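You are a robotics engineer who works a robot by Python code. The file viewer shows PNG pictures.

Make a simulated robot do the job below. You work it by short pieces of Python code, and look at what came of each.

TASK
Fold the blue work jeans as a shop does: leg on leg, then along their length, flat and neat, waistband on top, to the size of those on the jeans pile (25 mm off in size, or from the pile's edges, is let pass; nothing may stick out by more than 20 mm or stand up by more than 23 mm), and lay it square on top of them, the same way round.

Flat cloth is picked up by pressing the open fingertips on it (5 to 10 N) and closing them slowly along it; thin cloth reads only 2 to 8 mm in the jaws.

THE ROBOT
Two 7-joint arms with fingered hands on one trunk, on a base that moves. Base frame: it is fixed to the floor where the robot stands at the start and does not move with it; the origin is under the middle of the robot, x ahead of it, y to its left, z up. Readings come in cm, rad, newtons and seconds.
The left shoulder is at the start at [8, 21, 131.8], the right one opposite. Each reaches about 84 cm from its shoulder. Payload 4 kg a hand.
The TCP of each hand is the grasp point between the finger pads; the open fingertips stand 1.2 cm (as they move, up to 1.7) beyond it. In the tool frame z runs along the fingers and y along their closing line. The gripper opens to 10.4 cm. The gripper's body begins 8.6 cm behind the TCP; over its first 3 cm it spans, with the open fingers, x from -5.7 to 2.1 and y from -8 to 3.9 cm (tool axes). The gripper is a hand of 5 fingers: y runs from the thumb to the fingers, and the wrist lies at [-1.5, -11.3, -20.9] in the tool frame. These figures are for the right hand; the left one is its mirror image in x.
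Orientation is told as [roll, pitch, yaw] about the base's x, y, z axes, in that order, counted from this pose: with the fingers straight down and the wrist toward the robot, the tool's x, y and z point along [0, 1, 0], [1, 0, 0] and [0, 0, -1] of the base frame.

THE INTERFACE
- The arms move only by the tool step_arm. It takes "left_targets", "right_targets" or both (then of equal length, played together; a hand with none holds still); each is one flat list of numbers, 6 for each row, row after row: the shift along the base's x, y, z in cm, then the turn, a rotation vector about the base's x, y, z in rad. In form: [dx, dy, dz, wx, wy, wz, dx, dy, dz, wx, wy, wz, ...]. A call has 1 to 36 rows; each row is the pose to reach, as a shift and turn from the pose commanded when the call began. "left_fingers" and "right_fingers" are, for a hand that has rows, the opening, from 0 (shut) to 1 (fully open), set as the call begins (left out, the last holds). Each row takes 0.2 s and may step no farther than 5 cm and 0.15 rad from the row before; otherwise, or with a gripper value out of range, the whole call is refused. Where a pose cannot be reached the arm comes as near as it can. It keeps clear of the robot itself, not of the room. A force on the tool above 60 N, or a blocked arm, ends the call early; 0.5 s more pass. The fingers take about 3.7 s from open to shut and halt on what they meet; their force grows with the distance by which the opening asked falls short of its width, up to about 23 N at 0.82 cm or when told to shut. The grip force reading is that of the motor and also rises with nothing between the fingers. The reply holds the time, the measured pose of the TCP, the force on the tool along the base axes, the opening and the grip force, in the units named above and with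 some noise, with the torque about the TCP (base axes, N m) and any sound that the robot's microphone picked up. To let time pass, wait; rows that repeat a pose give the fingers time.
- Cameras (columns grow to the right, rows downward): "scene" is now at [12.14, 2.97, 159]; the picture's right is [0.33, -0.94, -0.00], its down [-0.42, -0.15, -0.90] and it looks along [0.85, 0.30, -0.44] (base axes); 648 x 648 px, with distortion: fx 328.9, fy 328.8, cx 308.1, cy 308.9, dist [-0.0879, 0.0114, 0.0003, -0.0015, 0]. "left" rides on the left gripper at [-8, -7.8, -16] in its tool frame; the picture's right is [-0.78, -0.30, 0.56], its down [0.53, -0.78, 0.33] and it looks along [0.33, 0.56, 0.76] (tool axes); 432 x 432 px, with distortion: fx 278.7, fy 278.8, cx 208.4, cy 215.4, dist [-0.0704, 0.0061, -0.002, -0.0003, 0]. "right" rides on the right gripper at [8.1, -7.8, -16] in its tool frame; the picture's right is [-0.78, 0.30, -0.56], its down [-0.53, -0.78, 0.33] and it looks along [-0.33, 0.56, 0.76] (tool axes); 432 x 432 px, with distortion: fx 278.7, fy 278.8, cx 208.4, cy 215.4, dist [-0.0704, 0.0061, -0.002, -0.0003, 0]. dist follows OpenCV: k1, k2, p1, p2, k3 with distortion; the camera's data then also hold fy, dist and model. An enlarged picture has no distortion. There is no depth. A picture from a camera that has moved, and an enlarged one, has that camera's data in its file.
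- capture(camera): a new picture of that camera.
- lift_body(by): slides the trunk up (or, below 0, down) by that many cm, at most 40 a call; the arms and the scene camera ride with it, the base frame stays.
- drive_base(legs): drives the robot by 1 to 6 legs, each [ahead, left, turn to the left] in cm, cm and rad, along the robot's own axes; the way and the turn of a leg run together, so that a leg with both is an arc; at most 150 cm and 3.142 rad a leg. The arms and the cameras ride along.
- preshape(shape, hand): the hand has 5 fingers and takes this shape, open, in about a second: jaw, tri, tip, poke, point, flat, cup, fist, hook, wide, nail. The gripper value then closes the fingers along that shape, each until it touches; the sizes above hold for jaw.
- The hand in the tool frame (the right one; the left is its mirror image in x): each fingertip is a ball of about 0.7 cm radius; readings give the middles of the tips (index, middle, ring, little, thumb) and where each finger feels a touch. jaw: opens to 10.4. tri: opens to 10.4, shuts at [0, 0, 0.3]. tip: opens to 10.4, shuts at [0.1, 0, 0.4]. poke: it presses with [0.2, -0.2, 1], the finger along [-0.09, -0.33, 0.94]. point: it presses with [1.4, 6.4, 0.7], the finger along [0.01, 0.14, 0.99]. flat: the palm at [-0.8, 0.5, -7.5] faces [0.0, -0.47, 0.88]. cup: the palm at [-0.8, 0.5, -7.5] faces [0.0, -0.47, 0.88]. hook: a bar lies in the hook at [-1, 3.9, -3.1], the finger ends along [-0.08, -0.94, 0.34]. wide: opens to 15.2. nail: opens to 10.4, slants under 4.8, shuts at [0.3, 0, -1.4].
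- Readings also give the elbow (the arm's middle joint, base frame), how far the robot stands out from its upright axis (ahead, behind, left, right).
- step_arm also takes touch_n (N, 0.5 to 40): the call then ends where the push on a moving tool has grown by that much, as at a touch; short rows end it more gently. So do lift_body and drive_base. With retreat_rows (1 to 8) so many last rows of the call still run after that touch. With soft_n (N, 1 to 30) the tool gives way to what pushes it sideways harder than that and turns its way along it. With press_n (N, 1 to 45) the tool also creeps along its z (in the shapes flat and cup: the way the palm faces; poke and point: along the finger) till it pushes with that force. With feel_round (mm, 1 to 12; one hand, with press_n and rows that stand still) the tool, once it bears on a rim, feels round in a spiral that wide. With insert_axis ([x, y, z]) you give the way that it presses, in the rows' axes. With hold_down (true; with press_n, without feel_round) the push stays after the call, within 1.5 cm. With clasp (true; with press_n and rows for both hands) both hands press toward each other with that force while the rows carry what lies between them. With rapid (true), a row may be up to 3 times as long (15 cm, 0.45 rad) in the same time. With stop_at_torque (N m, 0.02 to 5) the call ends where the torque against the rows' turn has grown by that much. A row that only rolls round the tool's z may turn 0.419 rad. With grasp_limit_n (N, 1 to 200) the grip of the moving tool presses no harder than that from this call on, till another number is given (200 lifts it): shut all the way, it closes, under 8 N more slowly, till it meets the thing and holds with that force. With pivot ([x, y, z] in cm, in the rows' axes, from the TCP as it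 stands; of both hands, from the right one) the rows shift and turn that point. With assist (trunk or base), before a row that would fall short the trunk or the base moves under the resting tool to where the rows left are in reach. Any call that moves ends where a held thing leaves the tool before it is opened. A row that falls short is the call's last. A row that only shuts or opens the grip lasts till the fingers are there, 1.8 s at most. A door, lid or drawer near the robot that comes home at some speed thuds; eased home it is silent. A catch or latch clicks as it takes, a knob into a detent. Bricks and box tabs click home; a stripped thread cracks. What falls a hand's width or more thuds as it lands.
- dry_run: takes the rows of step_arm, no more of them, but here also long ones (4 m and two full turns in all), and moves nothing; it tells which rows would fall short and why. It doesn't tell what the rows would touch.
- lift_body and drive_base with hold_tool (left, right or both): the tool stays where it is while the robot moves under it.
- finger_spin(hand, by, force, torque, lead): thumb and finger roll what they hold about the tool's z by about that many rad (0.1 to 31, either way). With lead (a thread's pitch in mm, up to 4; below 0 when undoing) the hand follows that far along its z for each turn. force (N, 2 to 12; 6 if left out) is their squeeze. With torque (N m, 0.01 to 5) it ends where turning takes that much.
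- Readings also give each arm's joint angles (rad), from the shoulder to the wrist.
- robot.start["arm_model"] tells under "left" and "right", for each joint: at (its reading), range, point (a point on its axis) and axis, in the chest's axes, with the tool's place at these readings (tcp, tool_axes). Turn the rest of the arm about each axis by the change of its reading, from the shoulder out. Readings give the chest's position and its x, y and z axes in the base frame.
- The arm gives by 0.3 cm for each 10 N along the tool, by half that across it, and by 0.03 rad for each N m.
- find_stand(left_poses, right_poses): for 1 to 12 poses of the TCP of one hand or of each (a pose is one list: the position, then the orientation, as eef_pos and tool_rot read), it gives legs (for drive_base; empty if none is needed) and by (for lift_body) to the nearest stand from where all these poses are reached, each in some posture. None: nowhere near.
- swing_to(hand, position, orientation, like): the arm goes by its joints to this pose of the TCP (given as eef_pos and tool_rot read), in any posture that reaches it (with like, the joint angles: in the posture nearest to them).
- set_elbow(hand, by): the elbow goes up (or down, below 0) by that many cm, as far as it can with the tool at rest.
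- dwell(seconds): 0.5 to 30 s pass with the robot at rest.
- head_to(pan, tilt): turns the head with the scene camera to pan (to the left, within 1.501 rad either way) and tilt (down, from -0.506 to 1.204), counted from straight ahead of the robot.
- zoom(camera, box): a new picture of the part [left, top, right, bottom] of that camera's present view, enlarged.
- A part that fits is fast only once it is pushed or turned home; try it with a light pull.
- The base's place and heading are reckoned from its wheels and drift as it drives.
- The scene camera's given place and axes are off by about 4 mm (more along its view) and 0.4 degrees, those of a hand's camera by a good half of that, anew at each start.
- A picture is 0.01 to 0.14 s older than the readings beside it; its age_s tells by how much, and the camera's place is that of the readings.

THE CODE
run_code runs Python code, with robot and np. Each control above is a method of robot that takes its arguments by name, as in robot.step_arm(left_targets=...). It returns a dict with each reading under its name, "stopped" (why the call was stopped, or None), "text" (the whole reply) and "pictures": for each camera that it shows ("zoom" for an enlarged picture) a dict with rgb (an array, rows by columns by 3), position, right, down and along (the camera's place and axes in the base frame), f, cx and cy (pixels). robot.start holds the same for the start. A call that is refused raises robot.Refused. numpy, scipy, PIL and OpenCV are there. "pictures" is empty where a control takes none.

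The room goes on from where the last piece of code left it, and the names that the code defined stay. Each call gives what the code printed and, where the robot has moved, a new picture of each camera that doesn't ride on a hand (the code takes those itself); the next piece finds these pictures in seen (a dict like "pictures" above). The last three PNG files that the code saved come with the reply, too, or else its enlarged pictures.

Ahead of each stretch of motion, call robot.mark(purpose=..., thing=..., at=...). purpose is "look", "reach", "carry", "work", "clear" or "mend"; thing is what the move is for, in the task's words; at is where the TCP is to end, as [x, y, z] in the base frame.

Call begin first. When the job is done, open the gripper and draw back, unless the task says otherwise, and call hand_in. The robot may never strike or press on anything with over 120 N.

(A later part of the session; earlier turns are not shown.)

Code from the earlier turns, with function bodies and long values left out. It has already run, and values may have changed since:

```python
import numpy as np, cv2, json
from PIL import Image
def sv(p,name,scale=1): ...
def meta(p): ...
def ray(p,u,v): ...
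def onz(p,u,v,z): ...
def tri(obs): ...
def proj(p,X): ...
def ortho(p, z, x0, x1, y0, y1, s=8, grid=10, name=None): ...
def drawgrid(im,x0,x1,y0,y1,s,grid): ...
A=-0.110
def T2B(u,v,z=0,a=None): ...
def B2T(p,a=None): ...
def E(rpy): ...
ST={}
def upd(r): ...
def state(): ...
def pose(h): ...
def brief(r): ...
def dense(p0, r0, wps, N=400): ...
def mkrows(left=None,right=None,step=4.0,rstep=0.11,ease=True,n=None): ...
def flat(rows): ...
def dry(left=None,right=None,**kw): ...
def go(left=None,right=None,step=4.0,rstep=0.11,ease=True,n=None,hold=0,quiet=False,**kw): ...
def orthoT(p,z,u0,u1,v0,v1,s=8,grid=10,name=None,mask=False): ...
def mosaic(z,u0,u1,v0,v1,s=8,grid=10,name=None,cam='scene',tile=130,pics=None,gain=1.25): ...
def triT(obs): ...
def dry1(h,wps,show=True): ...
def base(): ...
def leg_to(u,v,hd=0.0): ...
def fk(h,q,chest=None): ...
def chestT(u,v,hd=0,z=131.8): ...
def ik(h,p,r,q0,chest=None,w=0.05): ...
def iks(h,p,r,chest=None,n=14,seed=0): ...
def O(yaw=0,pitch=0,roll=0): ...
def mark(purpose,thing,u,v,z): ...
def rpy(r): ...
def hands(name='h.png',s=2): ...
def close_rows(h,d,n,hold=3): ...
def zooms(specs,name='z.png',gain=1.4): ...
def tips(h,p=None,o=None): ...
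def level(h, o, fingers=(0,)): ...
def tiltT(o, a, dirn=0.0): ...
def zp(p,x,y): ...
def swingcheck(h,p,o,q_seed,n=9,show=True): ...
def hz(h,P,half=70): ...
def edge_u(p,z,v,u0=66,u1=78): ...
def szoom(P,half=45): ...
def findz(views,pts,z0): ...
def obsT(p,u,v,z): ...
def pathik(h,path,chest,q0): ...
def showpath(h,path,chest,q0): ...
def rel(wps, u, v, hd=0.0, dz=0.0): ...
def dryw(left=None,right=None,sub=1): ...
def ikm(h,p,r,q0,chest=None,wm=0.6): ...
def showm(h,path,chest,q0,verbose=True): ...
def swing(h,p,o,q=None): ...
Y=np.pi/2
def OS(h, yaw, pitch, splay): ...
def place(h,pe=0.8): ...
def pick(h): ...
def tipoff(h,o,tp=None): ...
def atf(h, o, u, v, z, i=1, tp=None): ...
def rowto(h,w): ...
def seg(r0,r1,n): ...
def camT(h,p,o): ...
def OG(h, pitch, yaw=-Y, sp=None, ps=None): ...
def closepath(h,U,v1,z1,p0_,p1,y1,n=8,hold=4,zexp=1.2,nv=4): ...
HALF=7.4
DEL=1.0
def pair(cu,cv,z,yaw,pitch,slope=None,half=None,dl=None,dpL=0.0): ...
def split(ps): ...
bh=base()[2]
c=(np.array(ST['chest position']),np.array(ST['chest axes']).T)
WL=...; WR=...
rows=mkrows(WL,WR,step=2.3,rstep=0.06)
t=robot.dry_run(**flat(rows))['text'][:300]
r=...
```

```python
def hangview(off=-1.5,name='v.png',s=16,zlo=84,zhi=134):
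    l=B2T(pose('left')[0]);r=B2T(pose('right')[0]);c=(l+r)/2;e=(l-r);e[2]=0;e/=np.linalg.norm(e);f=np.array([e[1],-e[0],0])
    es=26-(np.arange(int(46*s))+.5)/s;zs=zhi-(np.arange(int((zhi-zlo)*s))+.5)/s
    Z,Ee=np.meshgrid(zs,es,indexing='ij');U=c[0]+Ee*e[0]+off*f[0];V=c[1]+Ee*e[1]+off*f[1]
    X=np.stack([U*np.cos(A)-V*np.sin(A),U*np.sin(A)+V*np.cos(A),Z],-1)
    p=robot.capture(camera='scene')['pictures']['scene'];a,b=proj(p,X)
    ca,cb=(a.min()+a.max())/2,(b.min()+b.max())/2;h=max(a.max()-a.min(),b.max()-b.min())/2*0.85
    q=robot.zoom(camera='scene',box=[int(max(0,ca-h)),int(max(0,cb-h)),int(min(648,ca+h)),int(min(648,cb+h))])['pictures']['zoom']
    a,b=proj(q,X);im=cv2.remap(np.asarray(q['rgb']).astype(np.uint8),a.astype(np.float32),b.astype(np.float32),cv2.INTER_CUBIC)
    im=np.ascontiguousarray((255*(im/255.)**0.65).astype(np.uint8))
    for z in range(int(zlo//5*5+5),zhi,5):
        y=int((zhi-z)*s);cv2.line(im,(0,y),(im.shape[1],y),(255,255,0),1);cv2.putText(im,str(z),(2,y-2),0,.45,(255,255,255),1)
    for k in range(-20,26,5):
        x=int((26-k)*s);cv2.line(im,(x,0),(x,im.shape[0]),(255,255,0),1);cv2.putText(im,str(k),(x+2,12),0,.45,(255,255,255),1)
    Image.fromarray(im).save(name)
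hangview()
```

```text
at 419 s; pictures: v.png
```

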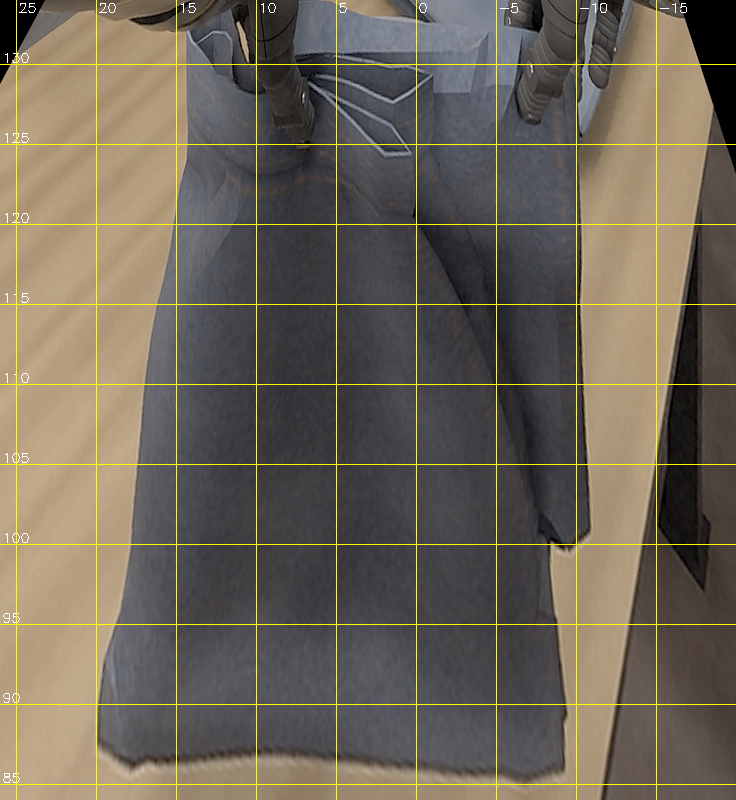

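```python
leg=leg_to(32,-47,-0.15);print(leg)
r=upd(robot.drive_base(legs=[leg]));brief(r);print(base())
print(ST['left_fingertips'],ST['right_fingertips'])
L,R=hands()
pp=mosaic(82,52,135,-95,-20,s=10,name='m.png')
```

```text
[21.85, -59.63, 0.809]
t 423.4 stopped: None
  left T [ 70.71 -43.88 126.52] rot [-0.33, 0.157, -0.038] F [0.7, 0.4, -6.6] open 0.57 grip 11.8 elb [ 63.  -8. 138.]
  right T [ 71.07 -58.6  127.59] rot [0.328, 0.152, -0.124] F [-0.8, 1.8, -1.4] open 0.0 grip 12.3 elb [ 53. -95. 146.]
(np.float64(32.160374601315525), np.float64(-47.969411144009875), -0.129)
[[-0.52, 0.76, 0.56], [1.07, 0.72, 0.53], [2.73, -0.04, -0.02], [4.3, 4.02, -1.17], [0.17, -1.93, 0.35]] [[0.7, 0.63, 0.49], [-1.15, 0.59, 0.47], [-2.78, 0.03, 0.11], [-4.22, 0.18, -1.12], [0.45, -1.37, 0.54]]
at 426 s; pictures: scene, h.png, m.png
```

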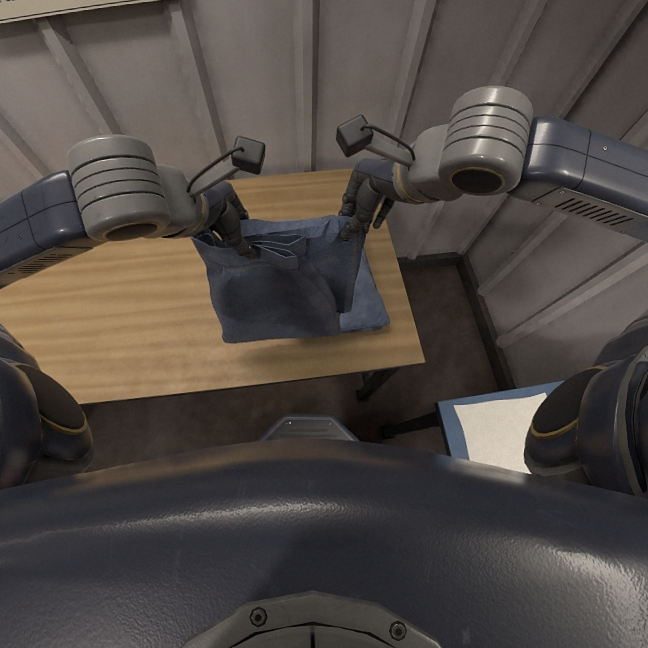

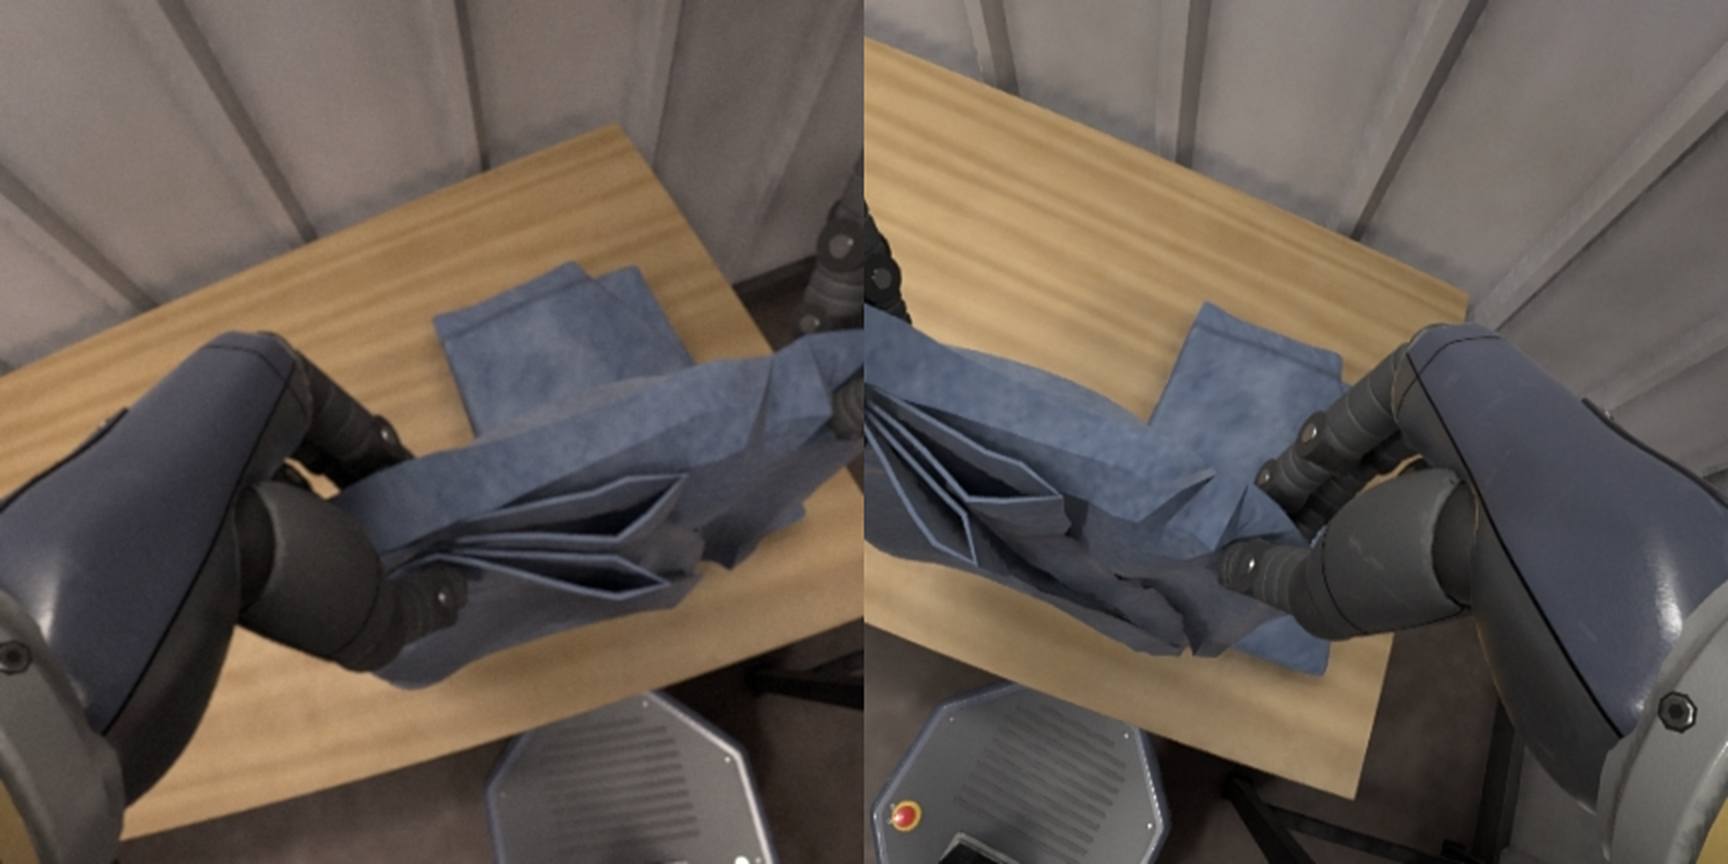

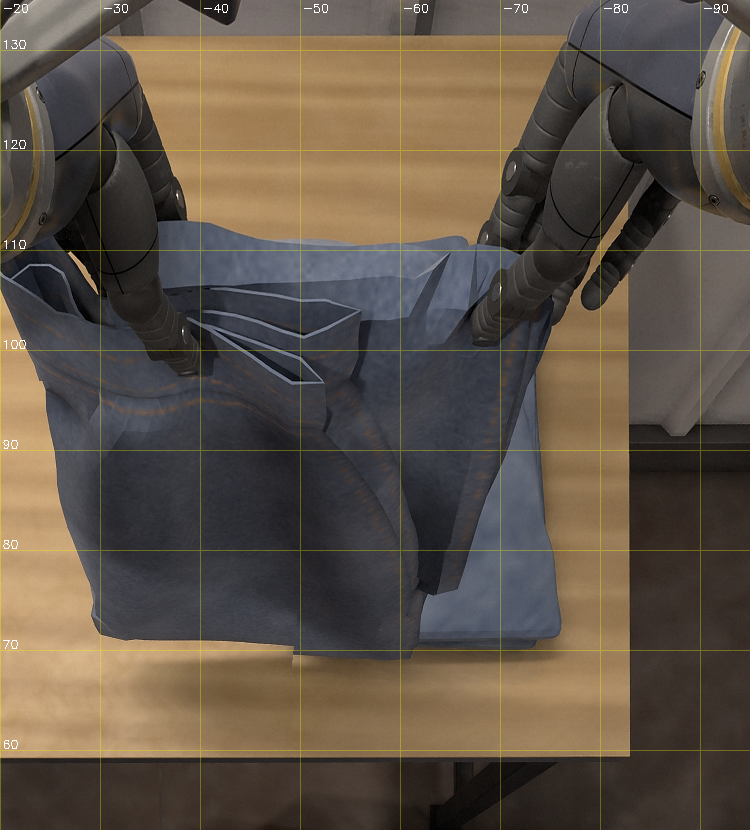

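```python
print('far left',triT([(L,433/2,320/2),(R,341/2,302/2)]))
print('wb right',triT([(L,574/2,262/2),(R,476/2,356/2)]))
print('near right',triT([(R,461/2,671/2),(pp[0],388.5,322)]))
for nm,p,x,y in [('L far left',L,433/2,320/2),('R far left',R,341/2,302/2),('L wb right',L,574/2,262/2),('R wb right',R,476/2,356/2),('L knee',L,636/2,267/2),('R near right',R,461/2,671/2),('L left edge',L,474/2,430/2),('R left edge',R,288/2,420/2)]:
    print(nm,B2T(onz(p,x,y,86.8)).round(1))
VC=-64.9
path=[pair(71.5,-58,127,0,0.15,Y,dl=1.6),pair(72,VC,126,0,0.15,Y,dl=1.8),pair(76,VC,120,0,0.2,Y,dl=1.6),pair(82,VC,115,0,0.3,1.3,dl=1.5)]
WL,WR=split(path);print(dryw(WL,WR))
path2=[pair(82,VC,115,0,0.3,1.3),pair(92,VC,108,0,0.5,1.0),pair(100,VC,99,0,0.7,0.7),pair(104.5,VC,92.3,0,0.85,0.3),pair(109,VC,93,0,0.8,0.3)]
WL,WR=split(path2)
for bu,bv,hd,z in [(54,-47,-.13,131.8),(54,-47,-.13,126),(55,-48,-.1,126),(55,-49,-.05,124)]:
    c=chestT(bu,bv,hd,z)
    print((bu,bv,hd,z),showm('left',WL,c,ST['left_joint angles'],False),'\n     ',showm('right',WR,c,ST['right_joint angles'],False))
```

```text
far left (array([107.01, -46.22,  85.76]), [0.03, 0.03])
wb right (array([106.36, -64.74,  87.69]), [0.02, 0.02])
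near right (array([ 70.53, -74.44,  86.15]), [0.09, 0.09])
L far left [106.3 -46.2  86.8]
R far left [106.3 -46.4  86.8]
L wb right [107.  -65.   86.8]
R wb right [107.  -64.9  86.8]
L knee [103.2 -71.3  86.8]
R near right [ 70.5 -74.3  86.8]
L left edge [ 90.3 -46.4  86.8]
R left edge [ 88.9 -47.1  86.8]
every row is in reach
(54, -47, -0.13, 131.8) [(0.43, 6, 0.0), (0.66, 2, 0.0), (0.75, 6, 0.0), (0.68, 4, 0.0), (0.44, 4, 0.0)] 
      [(0.3, 4, 0.0), (0.63, 6, 0.0), (0.64, 6, 0.0), (0.49, 4, 0.0), (0.06, 4, 0.1)]
(54, -47, -0.13, 126) [(0.33, 2, 0.0), (0.56, 6, 0.0), (0.66, 6, 0.0), (0.66, 6, 0.0), (0.59, 4, 0.0)] 
      [(0.38, 4, 0.0), (0.56, 6, 0.0), (0.61, 6, 0.0), (0.59, 6, 0.0), (0.31, 4, 0.0)]
(55, -48, -0.1, 126) [(0.33, 2, 0.0), (0.56, 6, 0.0), (0.66, 6, 0.0), (0.66, 6, 0.0), (0.64, 4, 0.0)] 
      [(0.32, 4, 0.0), (0.56, 6, 0.0), (0.62, 6, 0.0), (0.6, 6, 0.0), (0.51, 4, 0.0)]
(55, -49, -0.05, 124) [(0.3, 2, 0.0), (0.52, 6, 0.0), (0.64, 6, 0.0), (0.64, 6, 0.0), (0.61, 4, 0.0)] 
      [(0.32, 4, 0.0), (0.53, 6, 0.0), (0.6, 6, 0.0), (0.6, 6, 0.0), (0.61, 6, 0.0)]
at 427 s; pictures: scene
```

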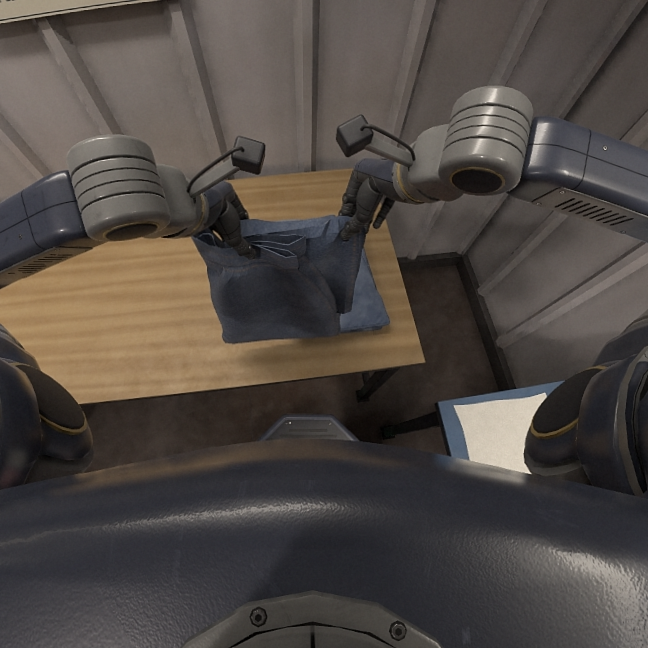

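```python
VC=-64.3
WL,WR=split([pair(70.2,-57.5,126.8,0,0.15,Y,dl=1.5),pair(69.6,VC+0.6,126,0,0.15,Y,dl=1.8),pair(69.4,VC,124,0,0.15,Y,dl=1.8)])
r=go(WL,WR,step=1.5,rstep=0.05)
print(ST['left_fingertips'],ST['right_fingertips'])
L,R=hands()
hangview(off=-2.0,zlo=82,zhi=132)
```

```text
t 429.7 stopped: None
  left T [ 69.34 -56.98 123.  ] rot [-0.332, 0.152, -0.061] F [2.0, -2.3, -3.5] open 0.57 grip 12.0 elb [ 71. -21. 138.]
  right T [ 69.34 -71.69 124.86] rot [0.33, 0.152, -0.159] F [-0.7, -0.3, -2.1] open 0.0 grip 11.7 elb [  38. -100.  142.]
  | left joints allow a turn about the tool's z of: [1.222, -1.222]
  | right joints allow a turn about the tool's z of: [2.269, -3.491]
[[-0.53, 0.74, 0.53], [1.07, 0.72, 0.53], [2.73, -0.04, -0.02], [4.3, 4.02, -1.17], [0.17, -1.93, 0.35]] [[0.7, 0.63, 0.49], [-1.15, 0.59, 0.47], [-2.78, 0.03, 0.11], [-4.22, 0.18, -1.12], [0.45, -1.37, 0.54]]
at 431 s; pictures: scene, h.png, v.png
```

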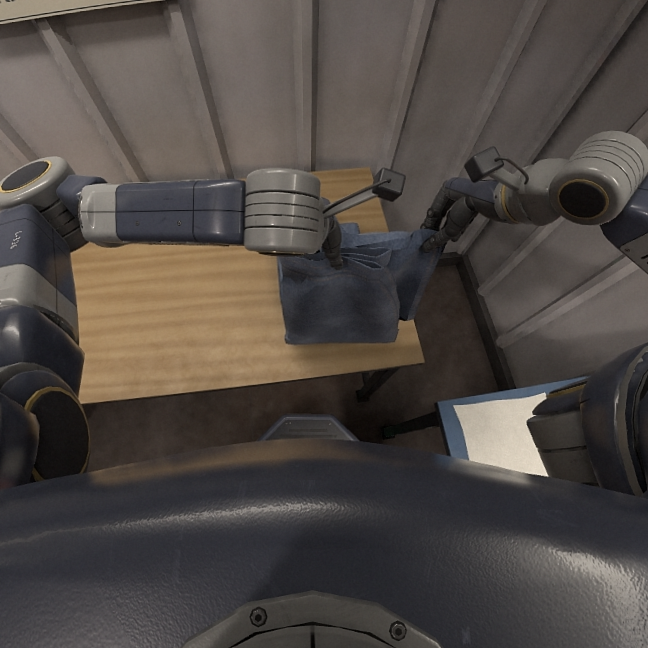

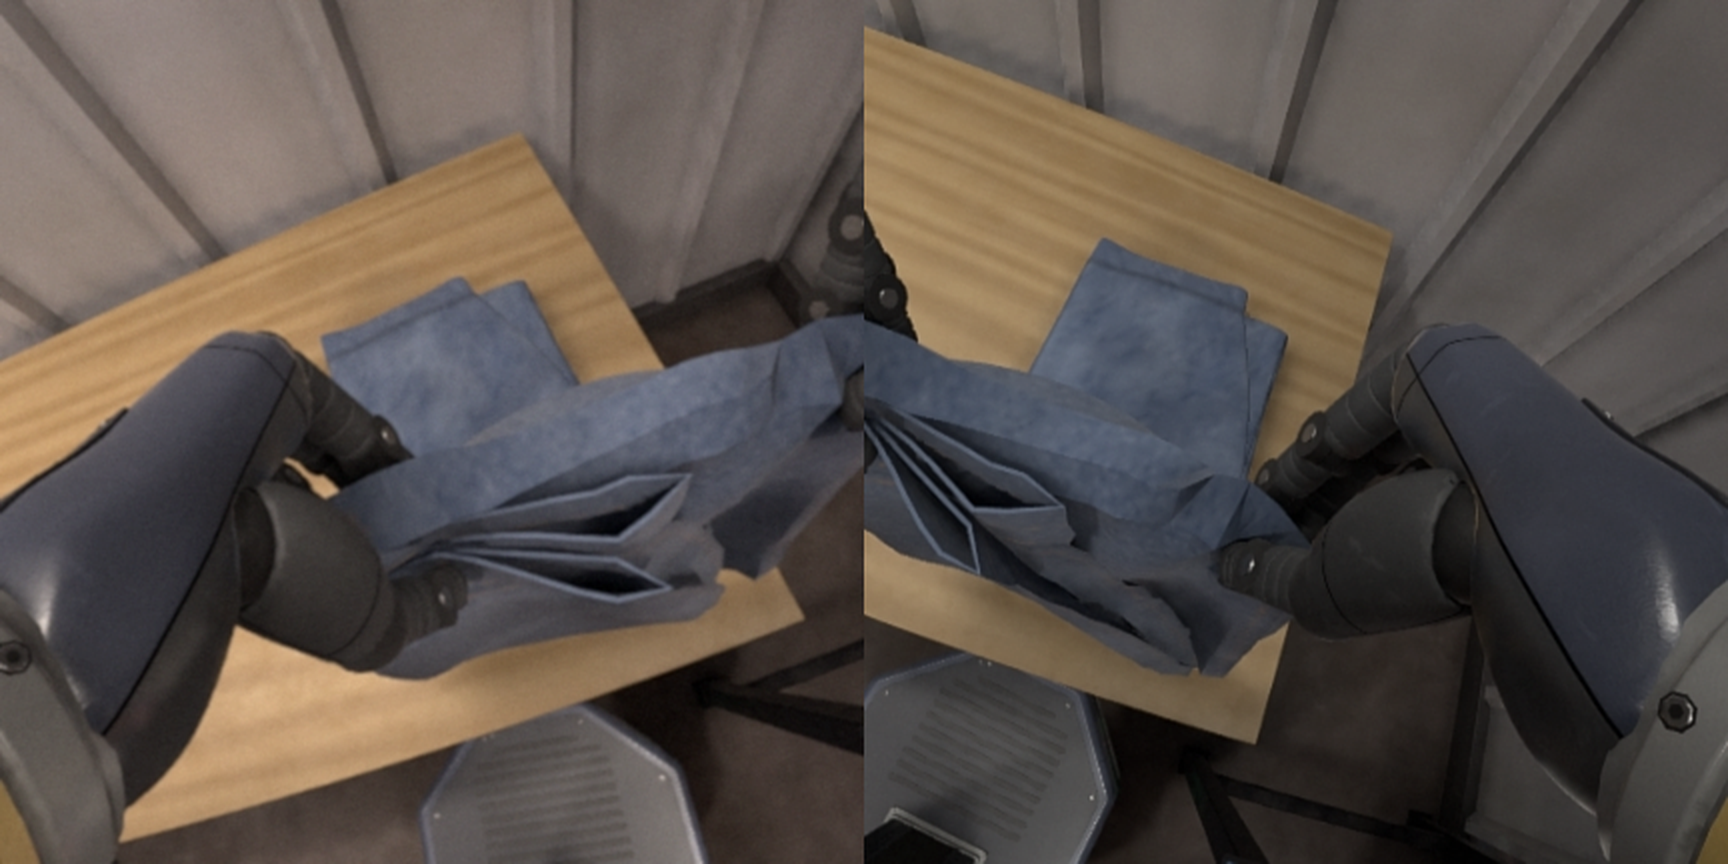

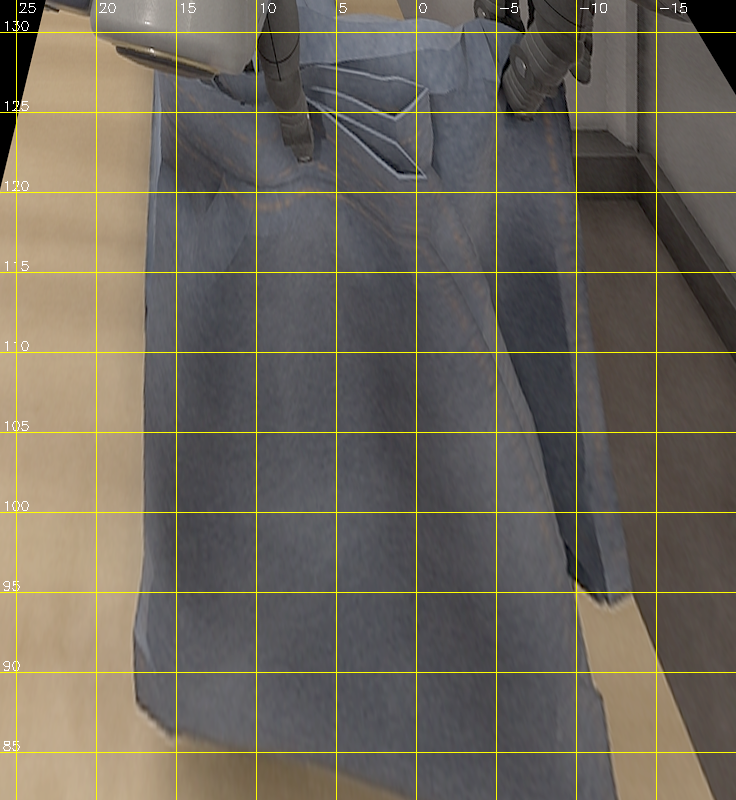

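```python
ps=zooms([('scene',[350,280,440,370]),('left',[320,240,420,340]),('right',[130,270,230,370])],gain=1.9)
```

```text
at 431 s; pictures: none, as the robot has not moved
```

```python
im=Image.open('z.png');print(im.size);im.save('z3.png')
```

```text
(2100, 700)
at 431 s; pictures: none, as the robot has not moved
```

```python
im.crop((0,0,1400,700)).save('za.png');im.crop((1400,0,2100,700)).save('zb.png')
```

```text
at 431 s; pictures: za.png, zb.png
```

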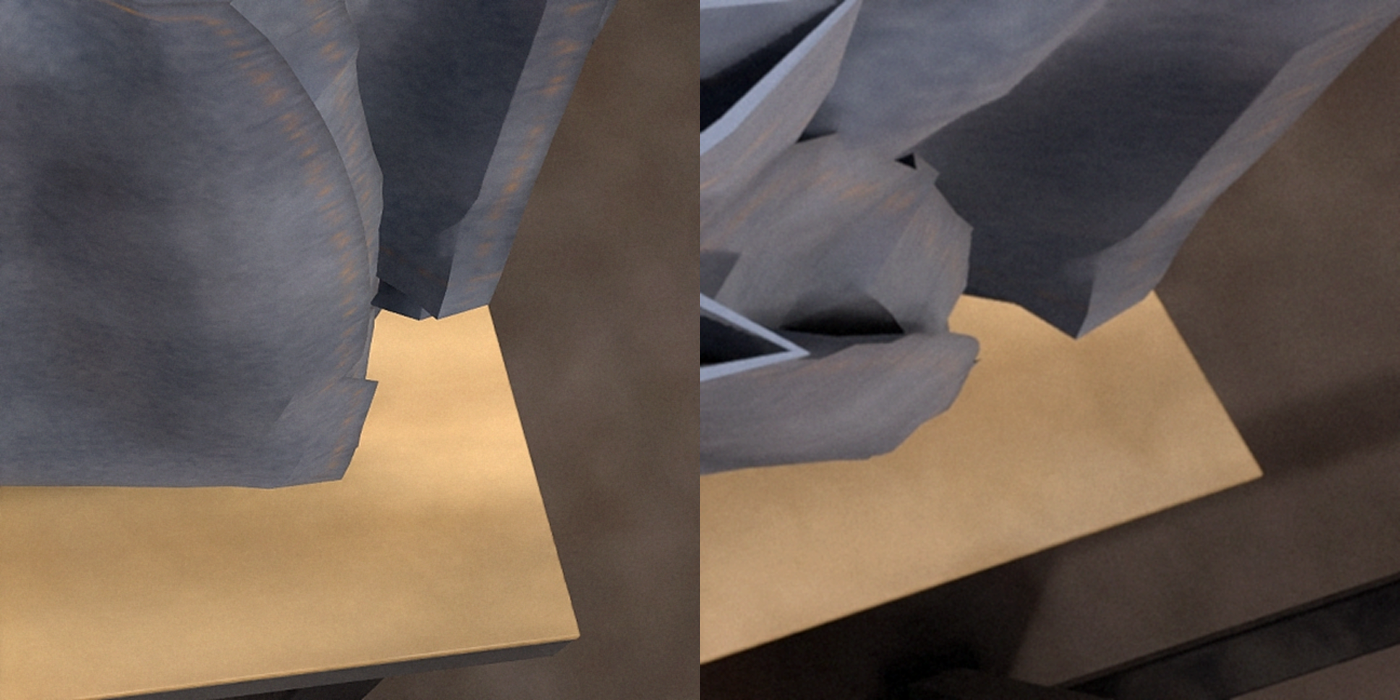

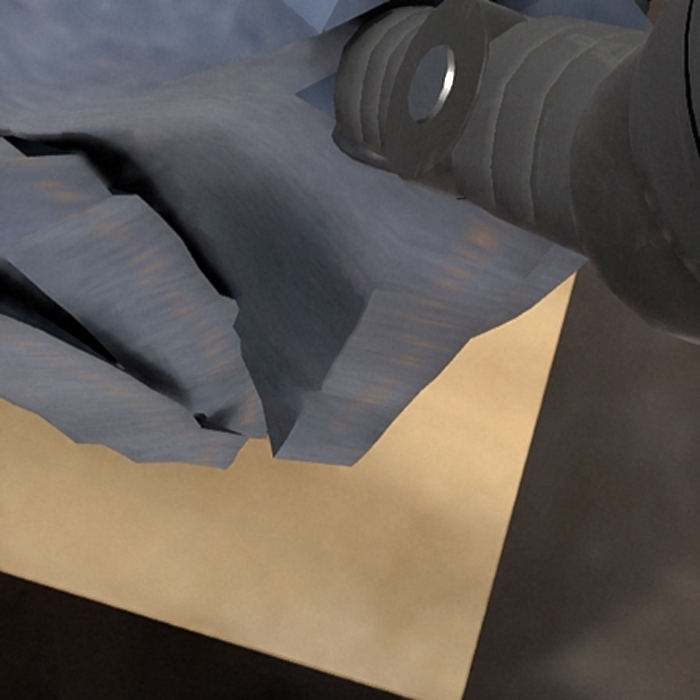

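```python
psn,pl,pr=ps
print('hem kink',triT([zp(psn,438,319),zp(pl,378,339),zp(pr,274,457)]))
print('hem corner',triT([zp(psn,488,304),zp(pl,452,290),zp(pr,353,466)]))
print('seam kink',triT([zp(psn,377,381),zp(pl,279,345),zp(pr,245,437)]))
print('bottom right',triT([zp(psn,342,479),zp(pl,250,408),zp(pr,229,468)]))
print('bottom left',triT([(seen['scene'],287,343),(L,410/2,678/2)]))
for x,y in [(284,333),(287,343),(340,343),(394,341)]:
    print((x,y),B2T(onz(seen['scene'],x,y,89)).round(1))
```

```text
hem kink (array([ 64.36, -73.29, 102.24]), [0.18, 0.21, 0.08])
hem corner (array([ 64.72, -74.95, 102.09]), [0.11, 0.17, 0.13])
seam kink (array([ 64.71, -73.14,  96.55]), [0.15, 0.31, 0.24])
bottom right (array([ 63.76, -73.58,  89.84]), [0.06, 0.14, 0.11])
bottom left (array([ 66.1 , -47.27,  91.97]), [0.07, 0.07])
(284, 333) [ 69.9 -46.6  89. ]
(287, 343) [ 67.1 -47.1  89. ]
(340, 343) [ 65.5 -60.2  89. ]
(394, 341) [ 64.3 -73.8  89. ]
at 431 s; pictures: none, as the robot has not moved
```

```python
WL,WR=split([pair(69.6,-63.3,121.6,0.02,0.15,Y,dl=2.4),pair(71.5,-62.9,120.3,0.03,0.17,Y,dl=2.5),pair(76.5,-63,119.5,0.02,0.25,1.4,dl=2.5),pair(83,-63.2,117.2,0,0.38,1.25,dl=2.5)])
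rows=mkrows(WL,WR,step=1.2,rstep=0.05);print(len(rows['left_targets']))
t=robot.dry_run(**flat(rows))['text'][:200];print(t)
for bu,bv,hd,z in [(54.5,-47.5,-.1,145.5),(54.5,-47.5,-.1,136),(54.5,-47.5,-.1,127)]:
    c=chestT(bu,bv,hd,z);print(z,showm('left',WL[-1:],c,ST['left_joint angles'],False),showm('right',WR[-1:],c,ST['right_joint angles'],False))
if t.startswith('every'):
    r=upd(robot.step_arm(**flat(rows)));brief(r)
    print(ST['left_fingertips'],ST['right_fingertips'])
    L,R=hands()
    ps=zooms([('scene',[270,225,450,385])],gain=1.7)
```

```text
17
every row is in reach
left fingertips at the last pose, as now bent (base frame): [[76.5, -65.2, 115.6], [76.4, -63.5, 115.1], [75.9, -61.8, 115.3], [79.9, -60.2, 114.4], [74.1, -64.2, 116.5]]
right f
145.5 [(0.47, 4, 0.0)] [(0.32, 4, 0.0)]
136 [(0.43, 4, 0.0)] [(0.31, 4, 0.0)]
127 [(0.35, 2, 0.0)] [(0.43, 6, 0.0)]
t 434.6 stopped: None
  left T [ 82.57 -55.8  116.05] rot [-0.312, 0.381, -0.066] F [0.5, -2.1, -4.0] open 0.57 grip 11.7 elb [ 69. -19. 136.]
  right T [ 83.42 -70.64 118.37] rot [0.312, 0.377, -0.155] F [-2.4, 2.2, -1.6] open 0.0 grip 12.0 elb [ 54. -94. 141.]
  | left joints allow a turn about the tool's z of: [2.443, -1.745]
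  | right joints allow a turn about the tool's z of: [1.92, -1.745]
[[-0.53, 0.74, 0.53], [1.13, 0.6, 0.46], [2.73, -0.04, -0.02], [4.3, 4.02, -1.17], [0.17, -1.93, 0.35]] [[0.7, 0.63, 0.49], [-1.15, 0.59, 0.47], [-2.78, 0.03, 0.11], [-4.22, 0.18, -1.12], [0.42, -1.36, 0.55]]
at 435 s; pictures: scene, h.png, z.png
```

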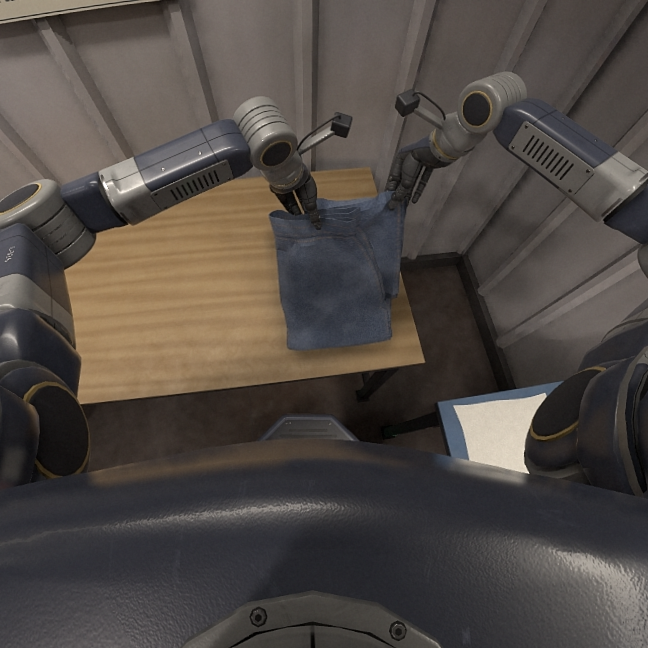

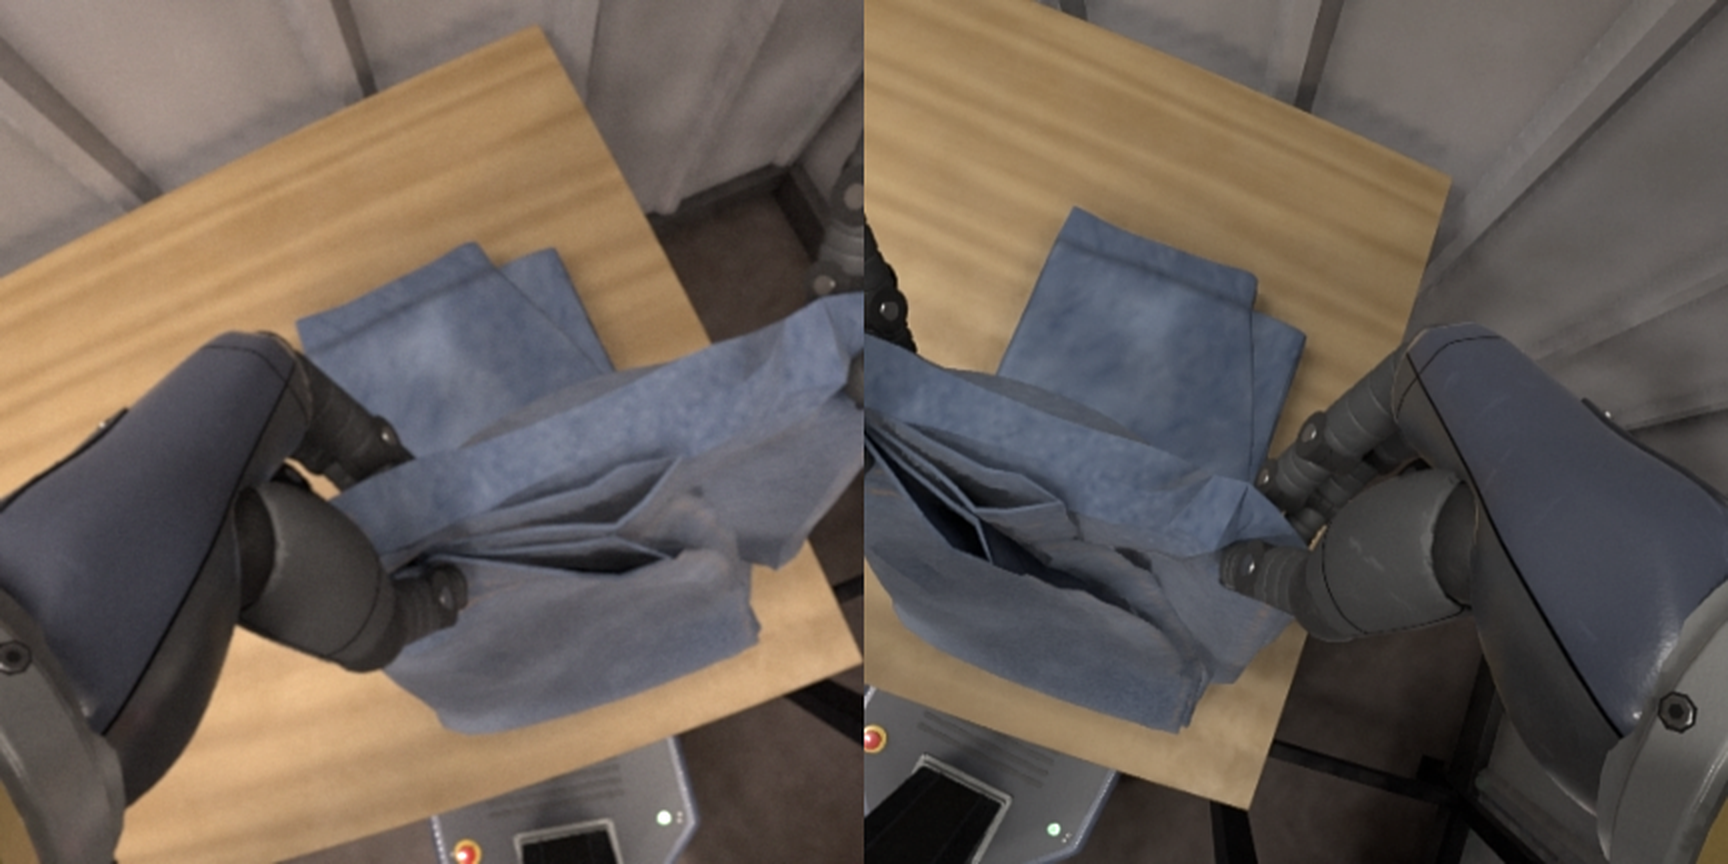

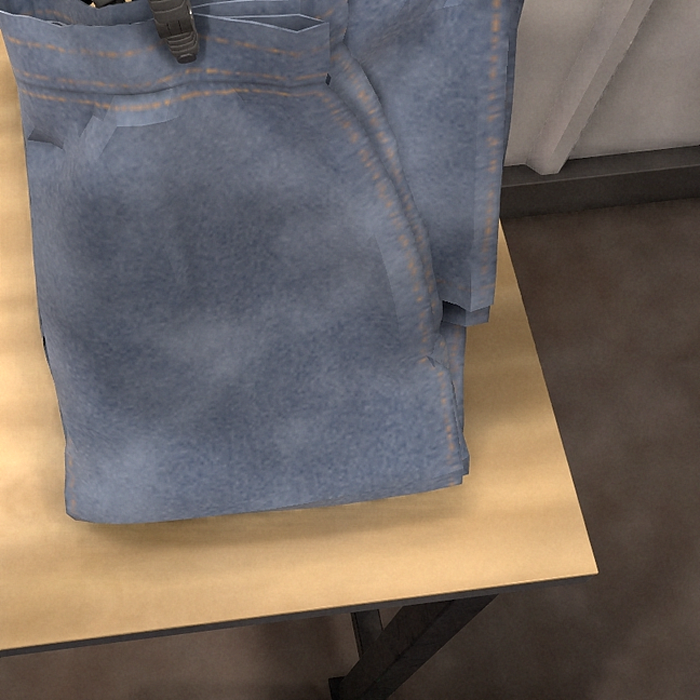

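```python
psn=ps[0]
print('bottom right',triT([zp(psn,463,484),(L,757/2,642/2),(R,314/2,733/2)]))
print('bottom left',triT([zp(psn,68,514),(L,443/2,722/2)]))
print('hem corner',triT([zp(psn,493,305),(L,800/2,553/2),(R,371/2,683/2)]))
print('seam kink',triT([zp(psn,433,358),(R,335/2,662/2)]))
leg=leg_to(54.5,-47.3,-0.1);print(leg)
r=upd(robot.drive_base(legs=[leg],hold_tool='both'));brief(r);print(base(),r['left_joint angles'],r['right_joint angles'])
L,R=hands()
```

```text
bottom right (array([ 65.59, -73.71,  86.22]), [0.17, 0.2, 0.14])
bottom left (array([ 67.46, -46.88,  84.26]), [0.15, 0.15])
hem corner (array([ 73.48, -74.94,  97.34]), [0.05, 0.05, 0.0])
seam kink (array([ 72.83, -72.5 ,  91.41]), [0.2, 0.2])
[22.12, 3.23, 0.029]
t 440.6 stopped: None
  left T [ 82.57 -55.75 116.09] rot [-0.311, 0.38, -0.063] F [1.7, -2.0, -4.2] open 0.57 grip 12.3 elb [ 91. -21. 133.]
  right T [ 83.43 -70.62 118.41] rot [0.316, 0.377, -0.157] F [-0.7, 0.0, -3.3] open 0.0 grip 12.0 elb [ 57. -98. 141.]
(np.float64(54.498866759359935), np.float64(-47.36346716558589), -0.09999999999999999) [0.244, 1.133, -1.642, 2.1, 0.792, -1.606, 2.103] [1.511, 1.408, -1.737, 2.262, 1.342, -1.162, 0.873]
at 441 s; pictures: scene, h.png
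```

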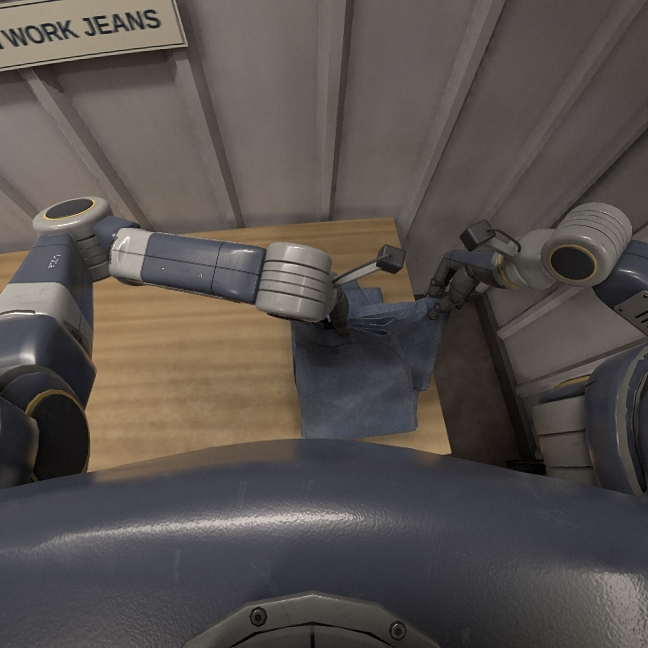

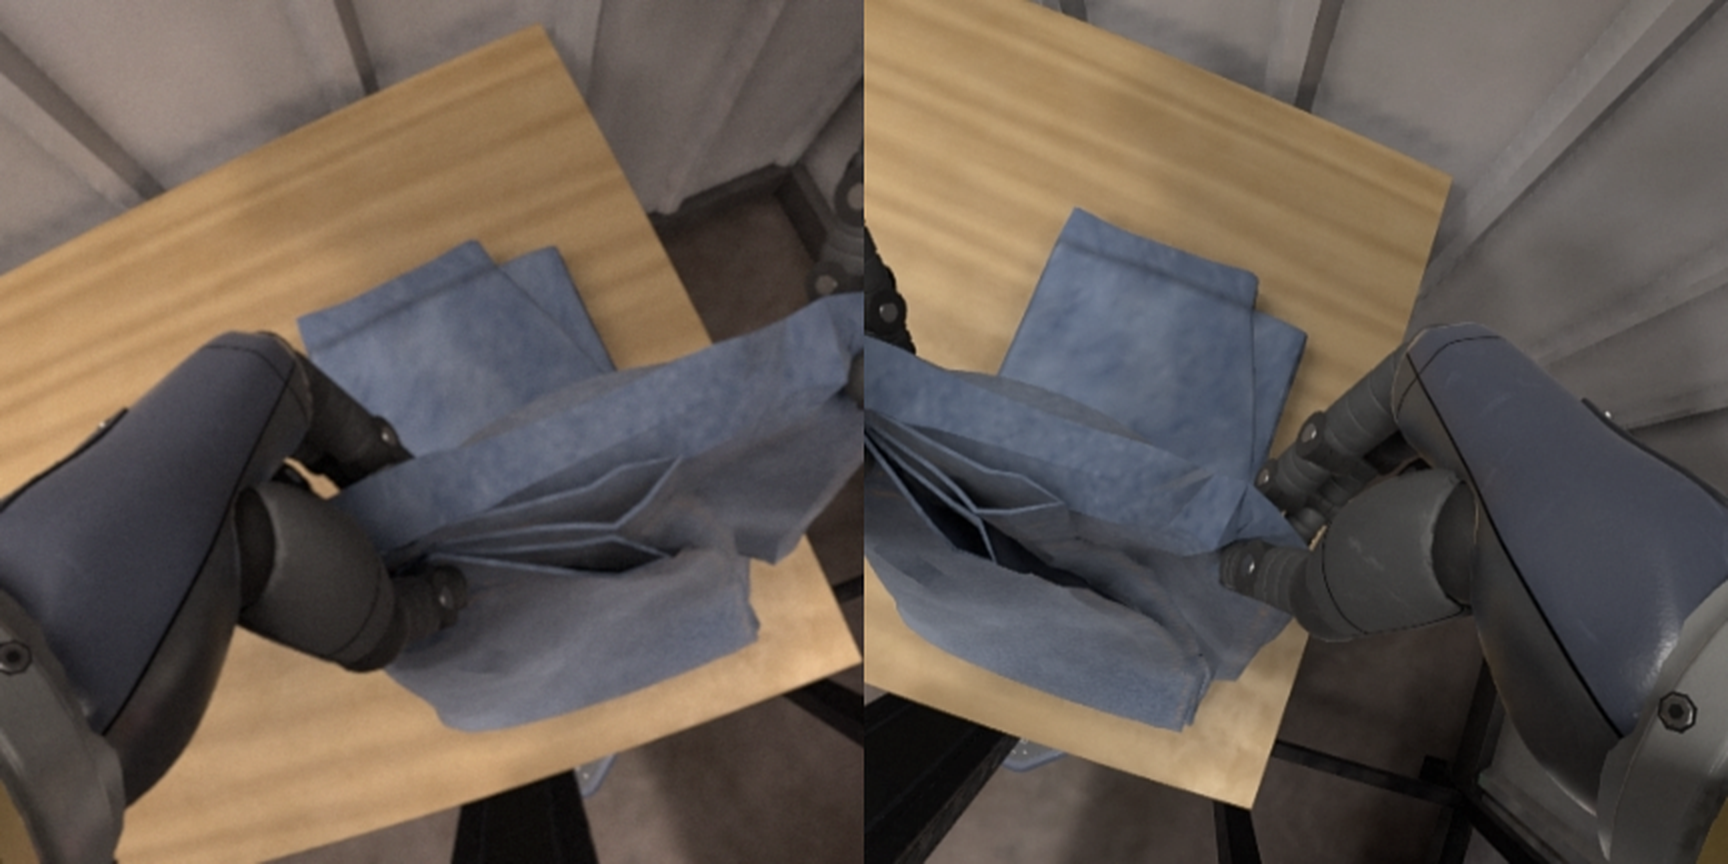

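```python
WL,WR=split([pair(89,-63.3,115.8,0,0.45,1.1,dl=2.4),pair(95.8,-63.4,110.8,0,0.58,0.9,dl=2.3)])
r=go(WL,WR,step=1.4,rstep=0.05)
L,R=hands()
ps=zooms([('scene',[270,260,460,450])],gain=1.7)
```

```text
t 444.8 stopped: None
  left T [ 95.15 -55.89 109.82] rot [-0.309, 0.574, -0.056] F [1.2, -1.8, -2.5] open 0.57 grip 11.8 elb [ 90. -18. 132.]
  right T [ 96.6  -70.64 111.66] rot [0.3, 0.576, -0.169] F [-2.4, 0.0, -1.8] open 0.0 grip 11.8 elb [ 72. -95. 138.]
  | left joints allow a turn about the tool's z of: [2.793, -1.745]
  | right joints allow a turn about the tool's z of: [2.094, -1.92]
at 446 s; pictures: scene, h.png, z.png
```

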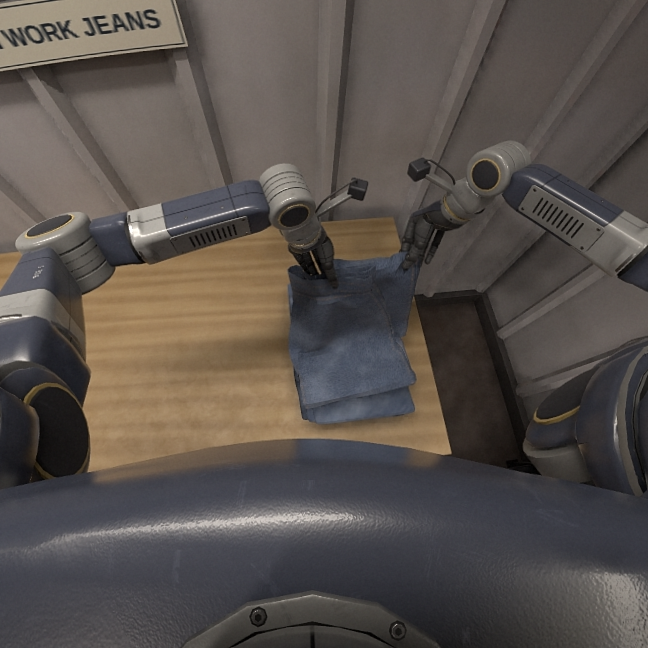

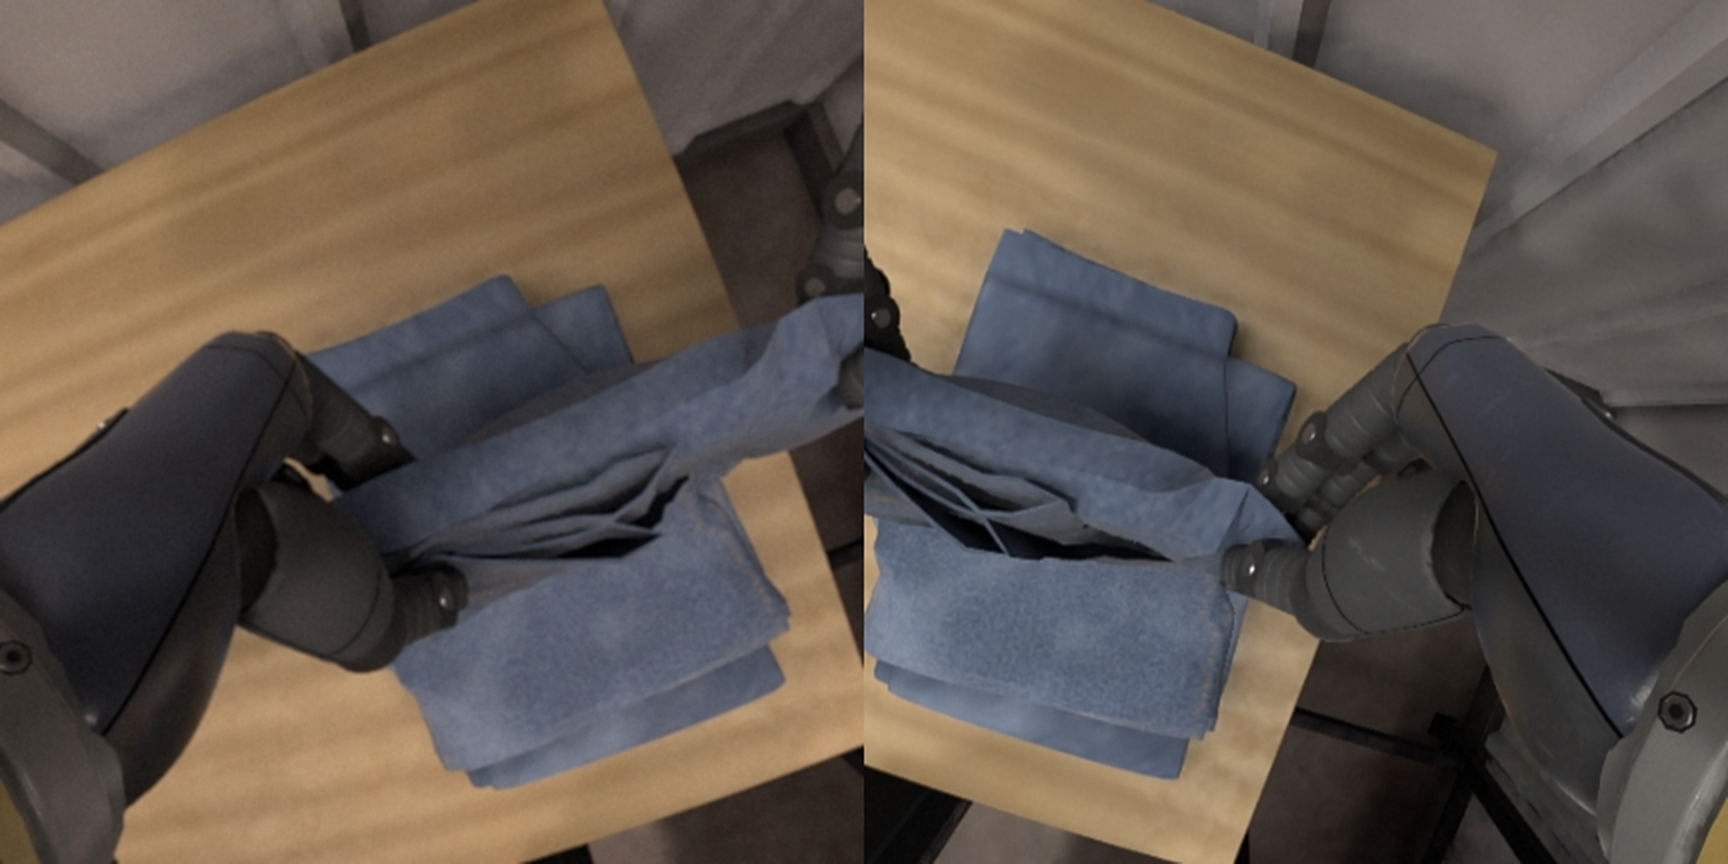

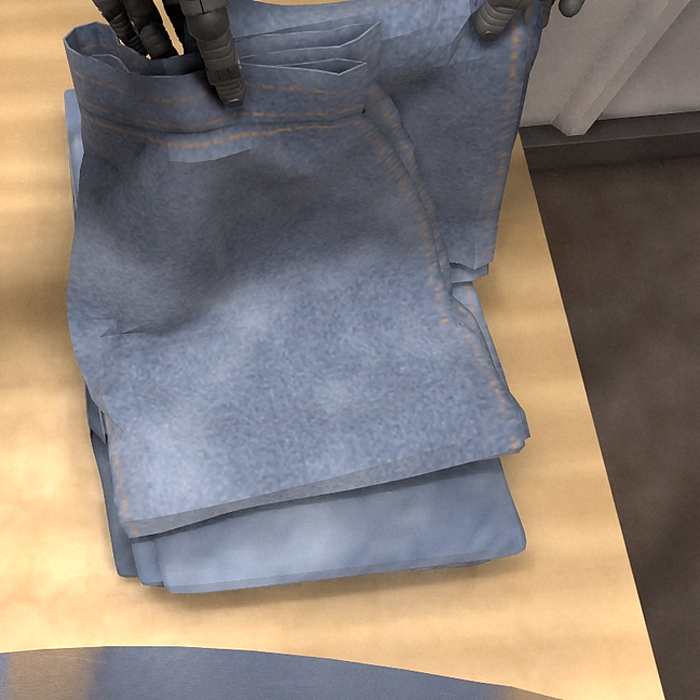

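```python
psn=ps[0]
print('nose left',triT([zp(psn,128,533),(L,447/2,768/2)]),'nose right',triT([zp(psn,523,448),(L,786/2,630/2),(R,340/2,738/2)]))
print('pile near left',triT([zp(psn,168,588),(L,497/2,786/2)]),'pile near right',triT([zp(psn,524,547),(L,782/2,684/2),(R,313/2,777/2)]))
print('pile far left top',B2T(onz(R,162/2,230/2,86.8)).round(1),B2T(onz(R,141/2,230/2,84.3)).round(1),'wb right',triT([(L,506/2,276/2),(R,369/2,313/2)]))
pk=mosaic(88.5,62,112,-85,-38,s=16,name='m.png')
```

```text
nose left (array([ 73.7 , -48.06,  87.94]), [0.36, 0.36]) nose right (array([ 76.19, -74.65,  89.41]), [0.14, 0.27, 0.14])
pile near left (array([ 70.1 , -50.59,  86.28]), [0.09, 0.09]) pile near right (array([ 70.32, -74.33,  86.1 ]), [0.15, 0.24, 0.1])
pile far left top [107.5 -48.2  86.8] [107.3 -45.5  84.3] wb right (array([107.43, -65.24,  86.26]), [0.1, 0.1])
at 446 s; pictures: m.png
```

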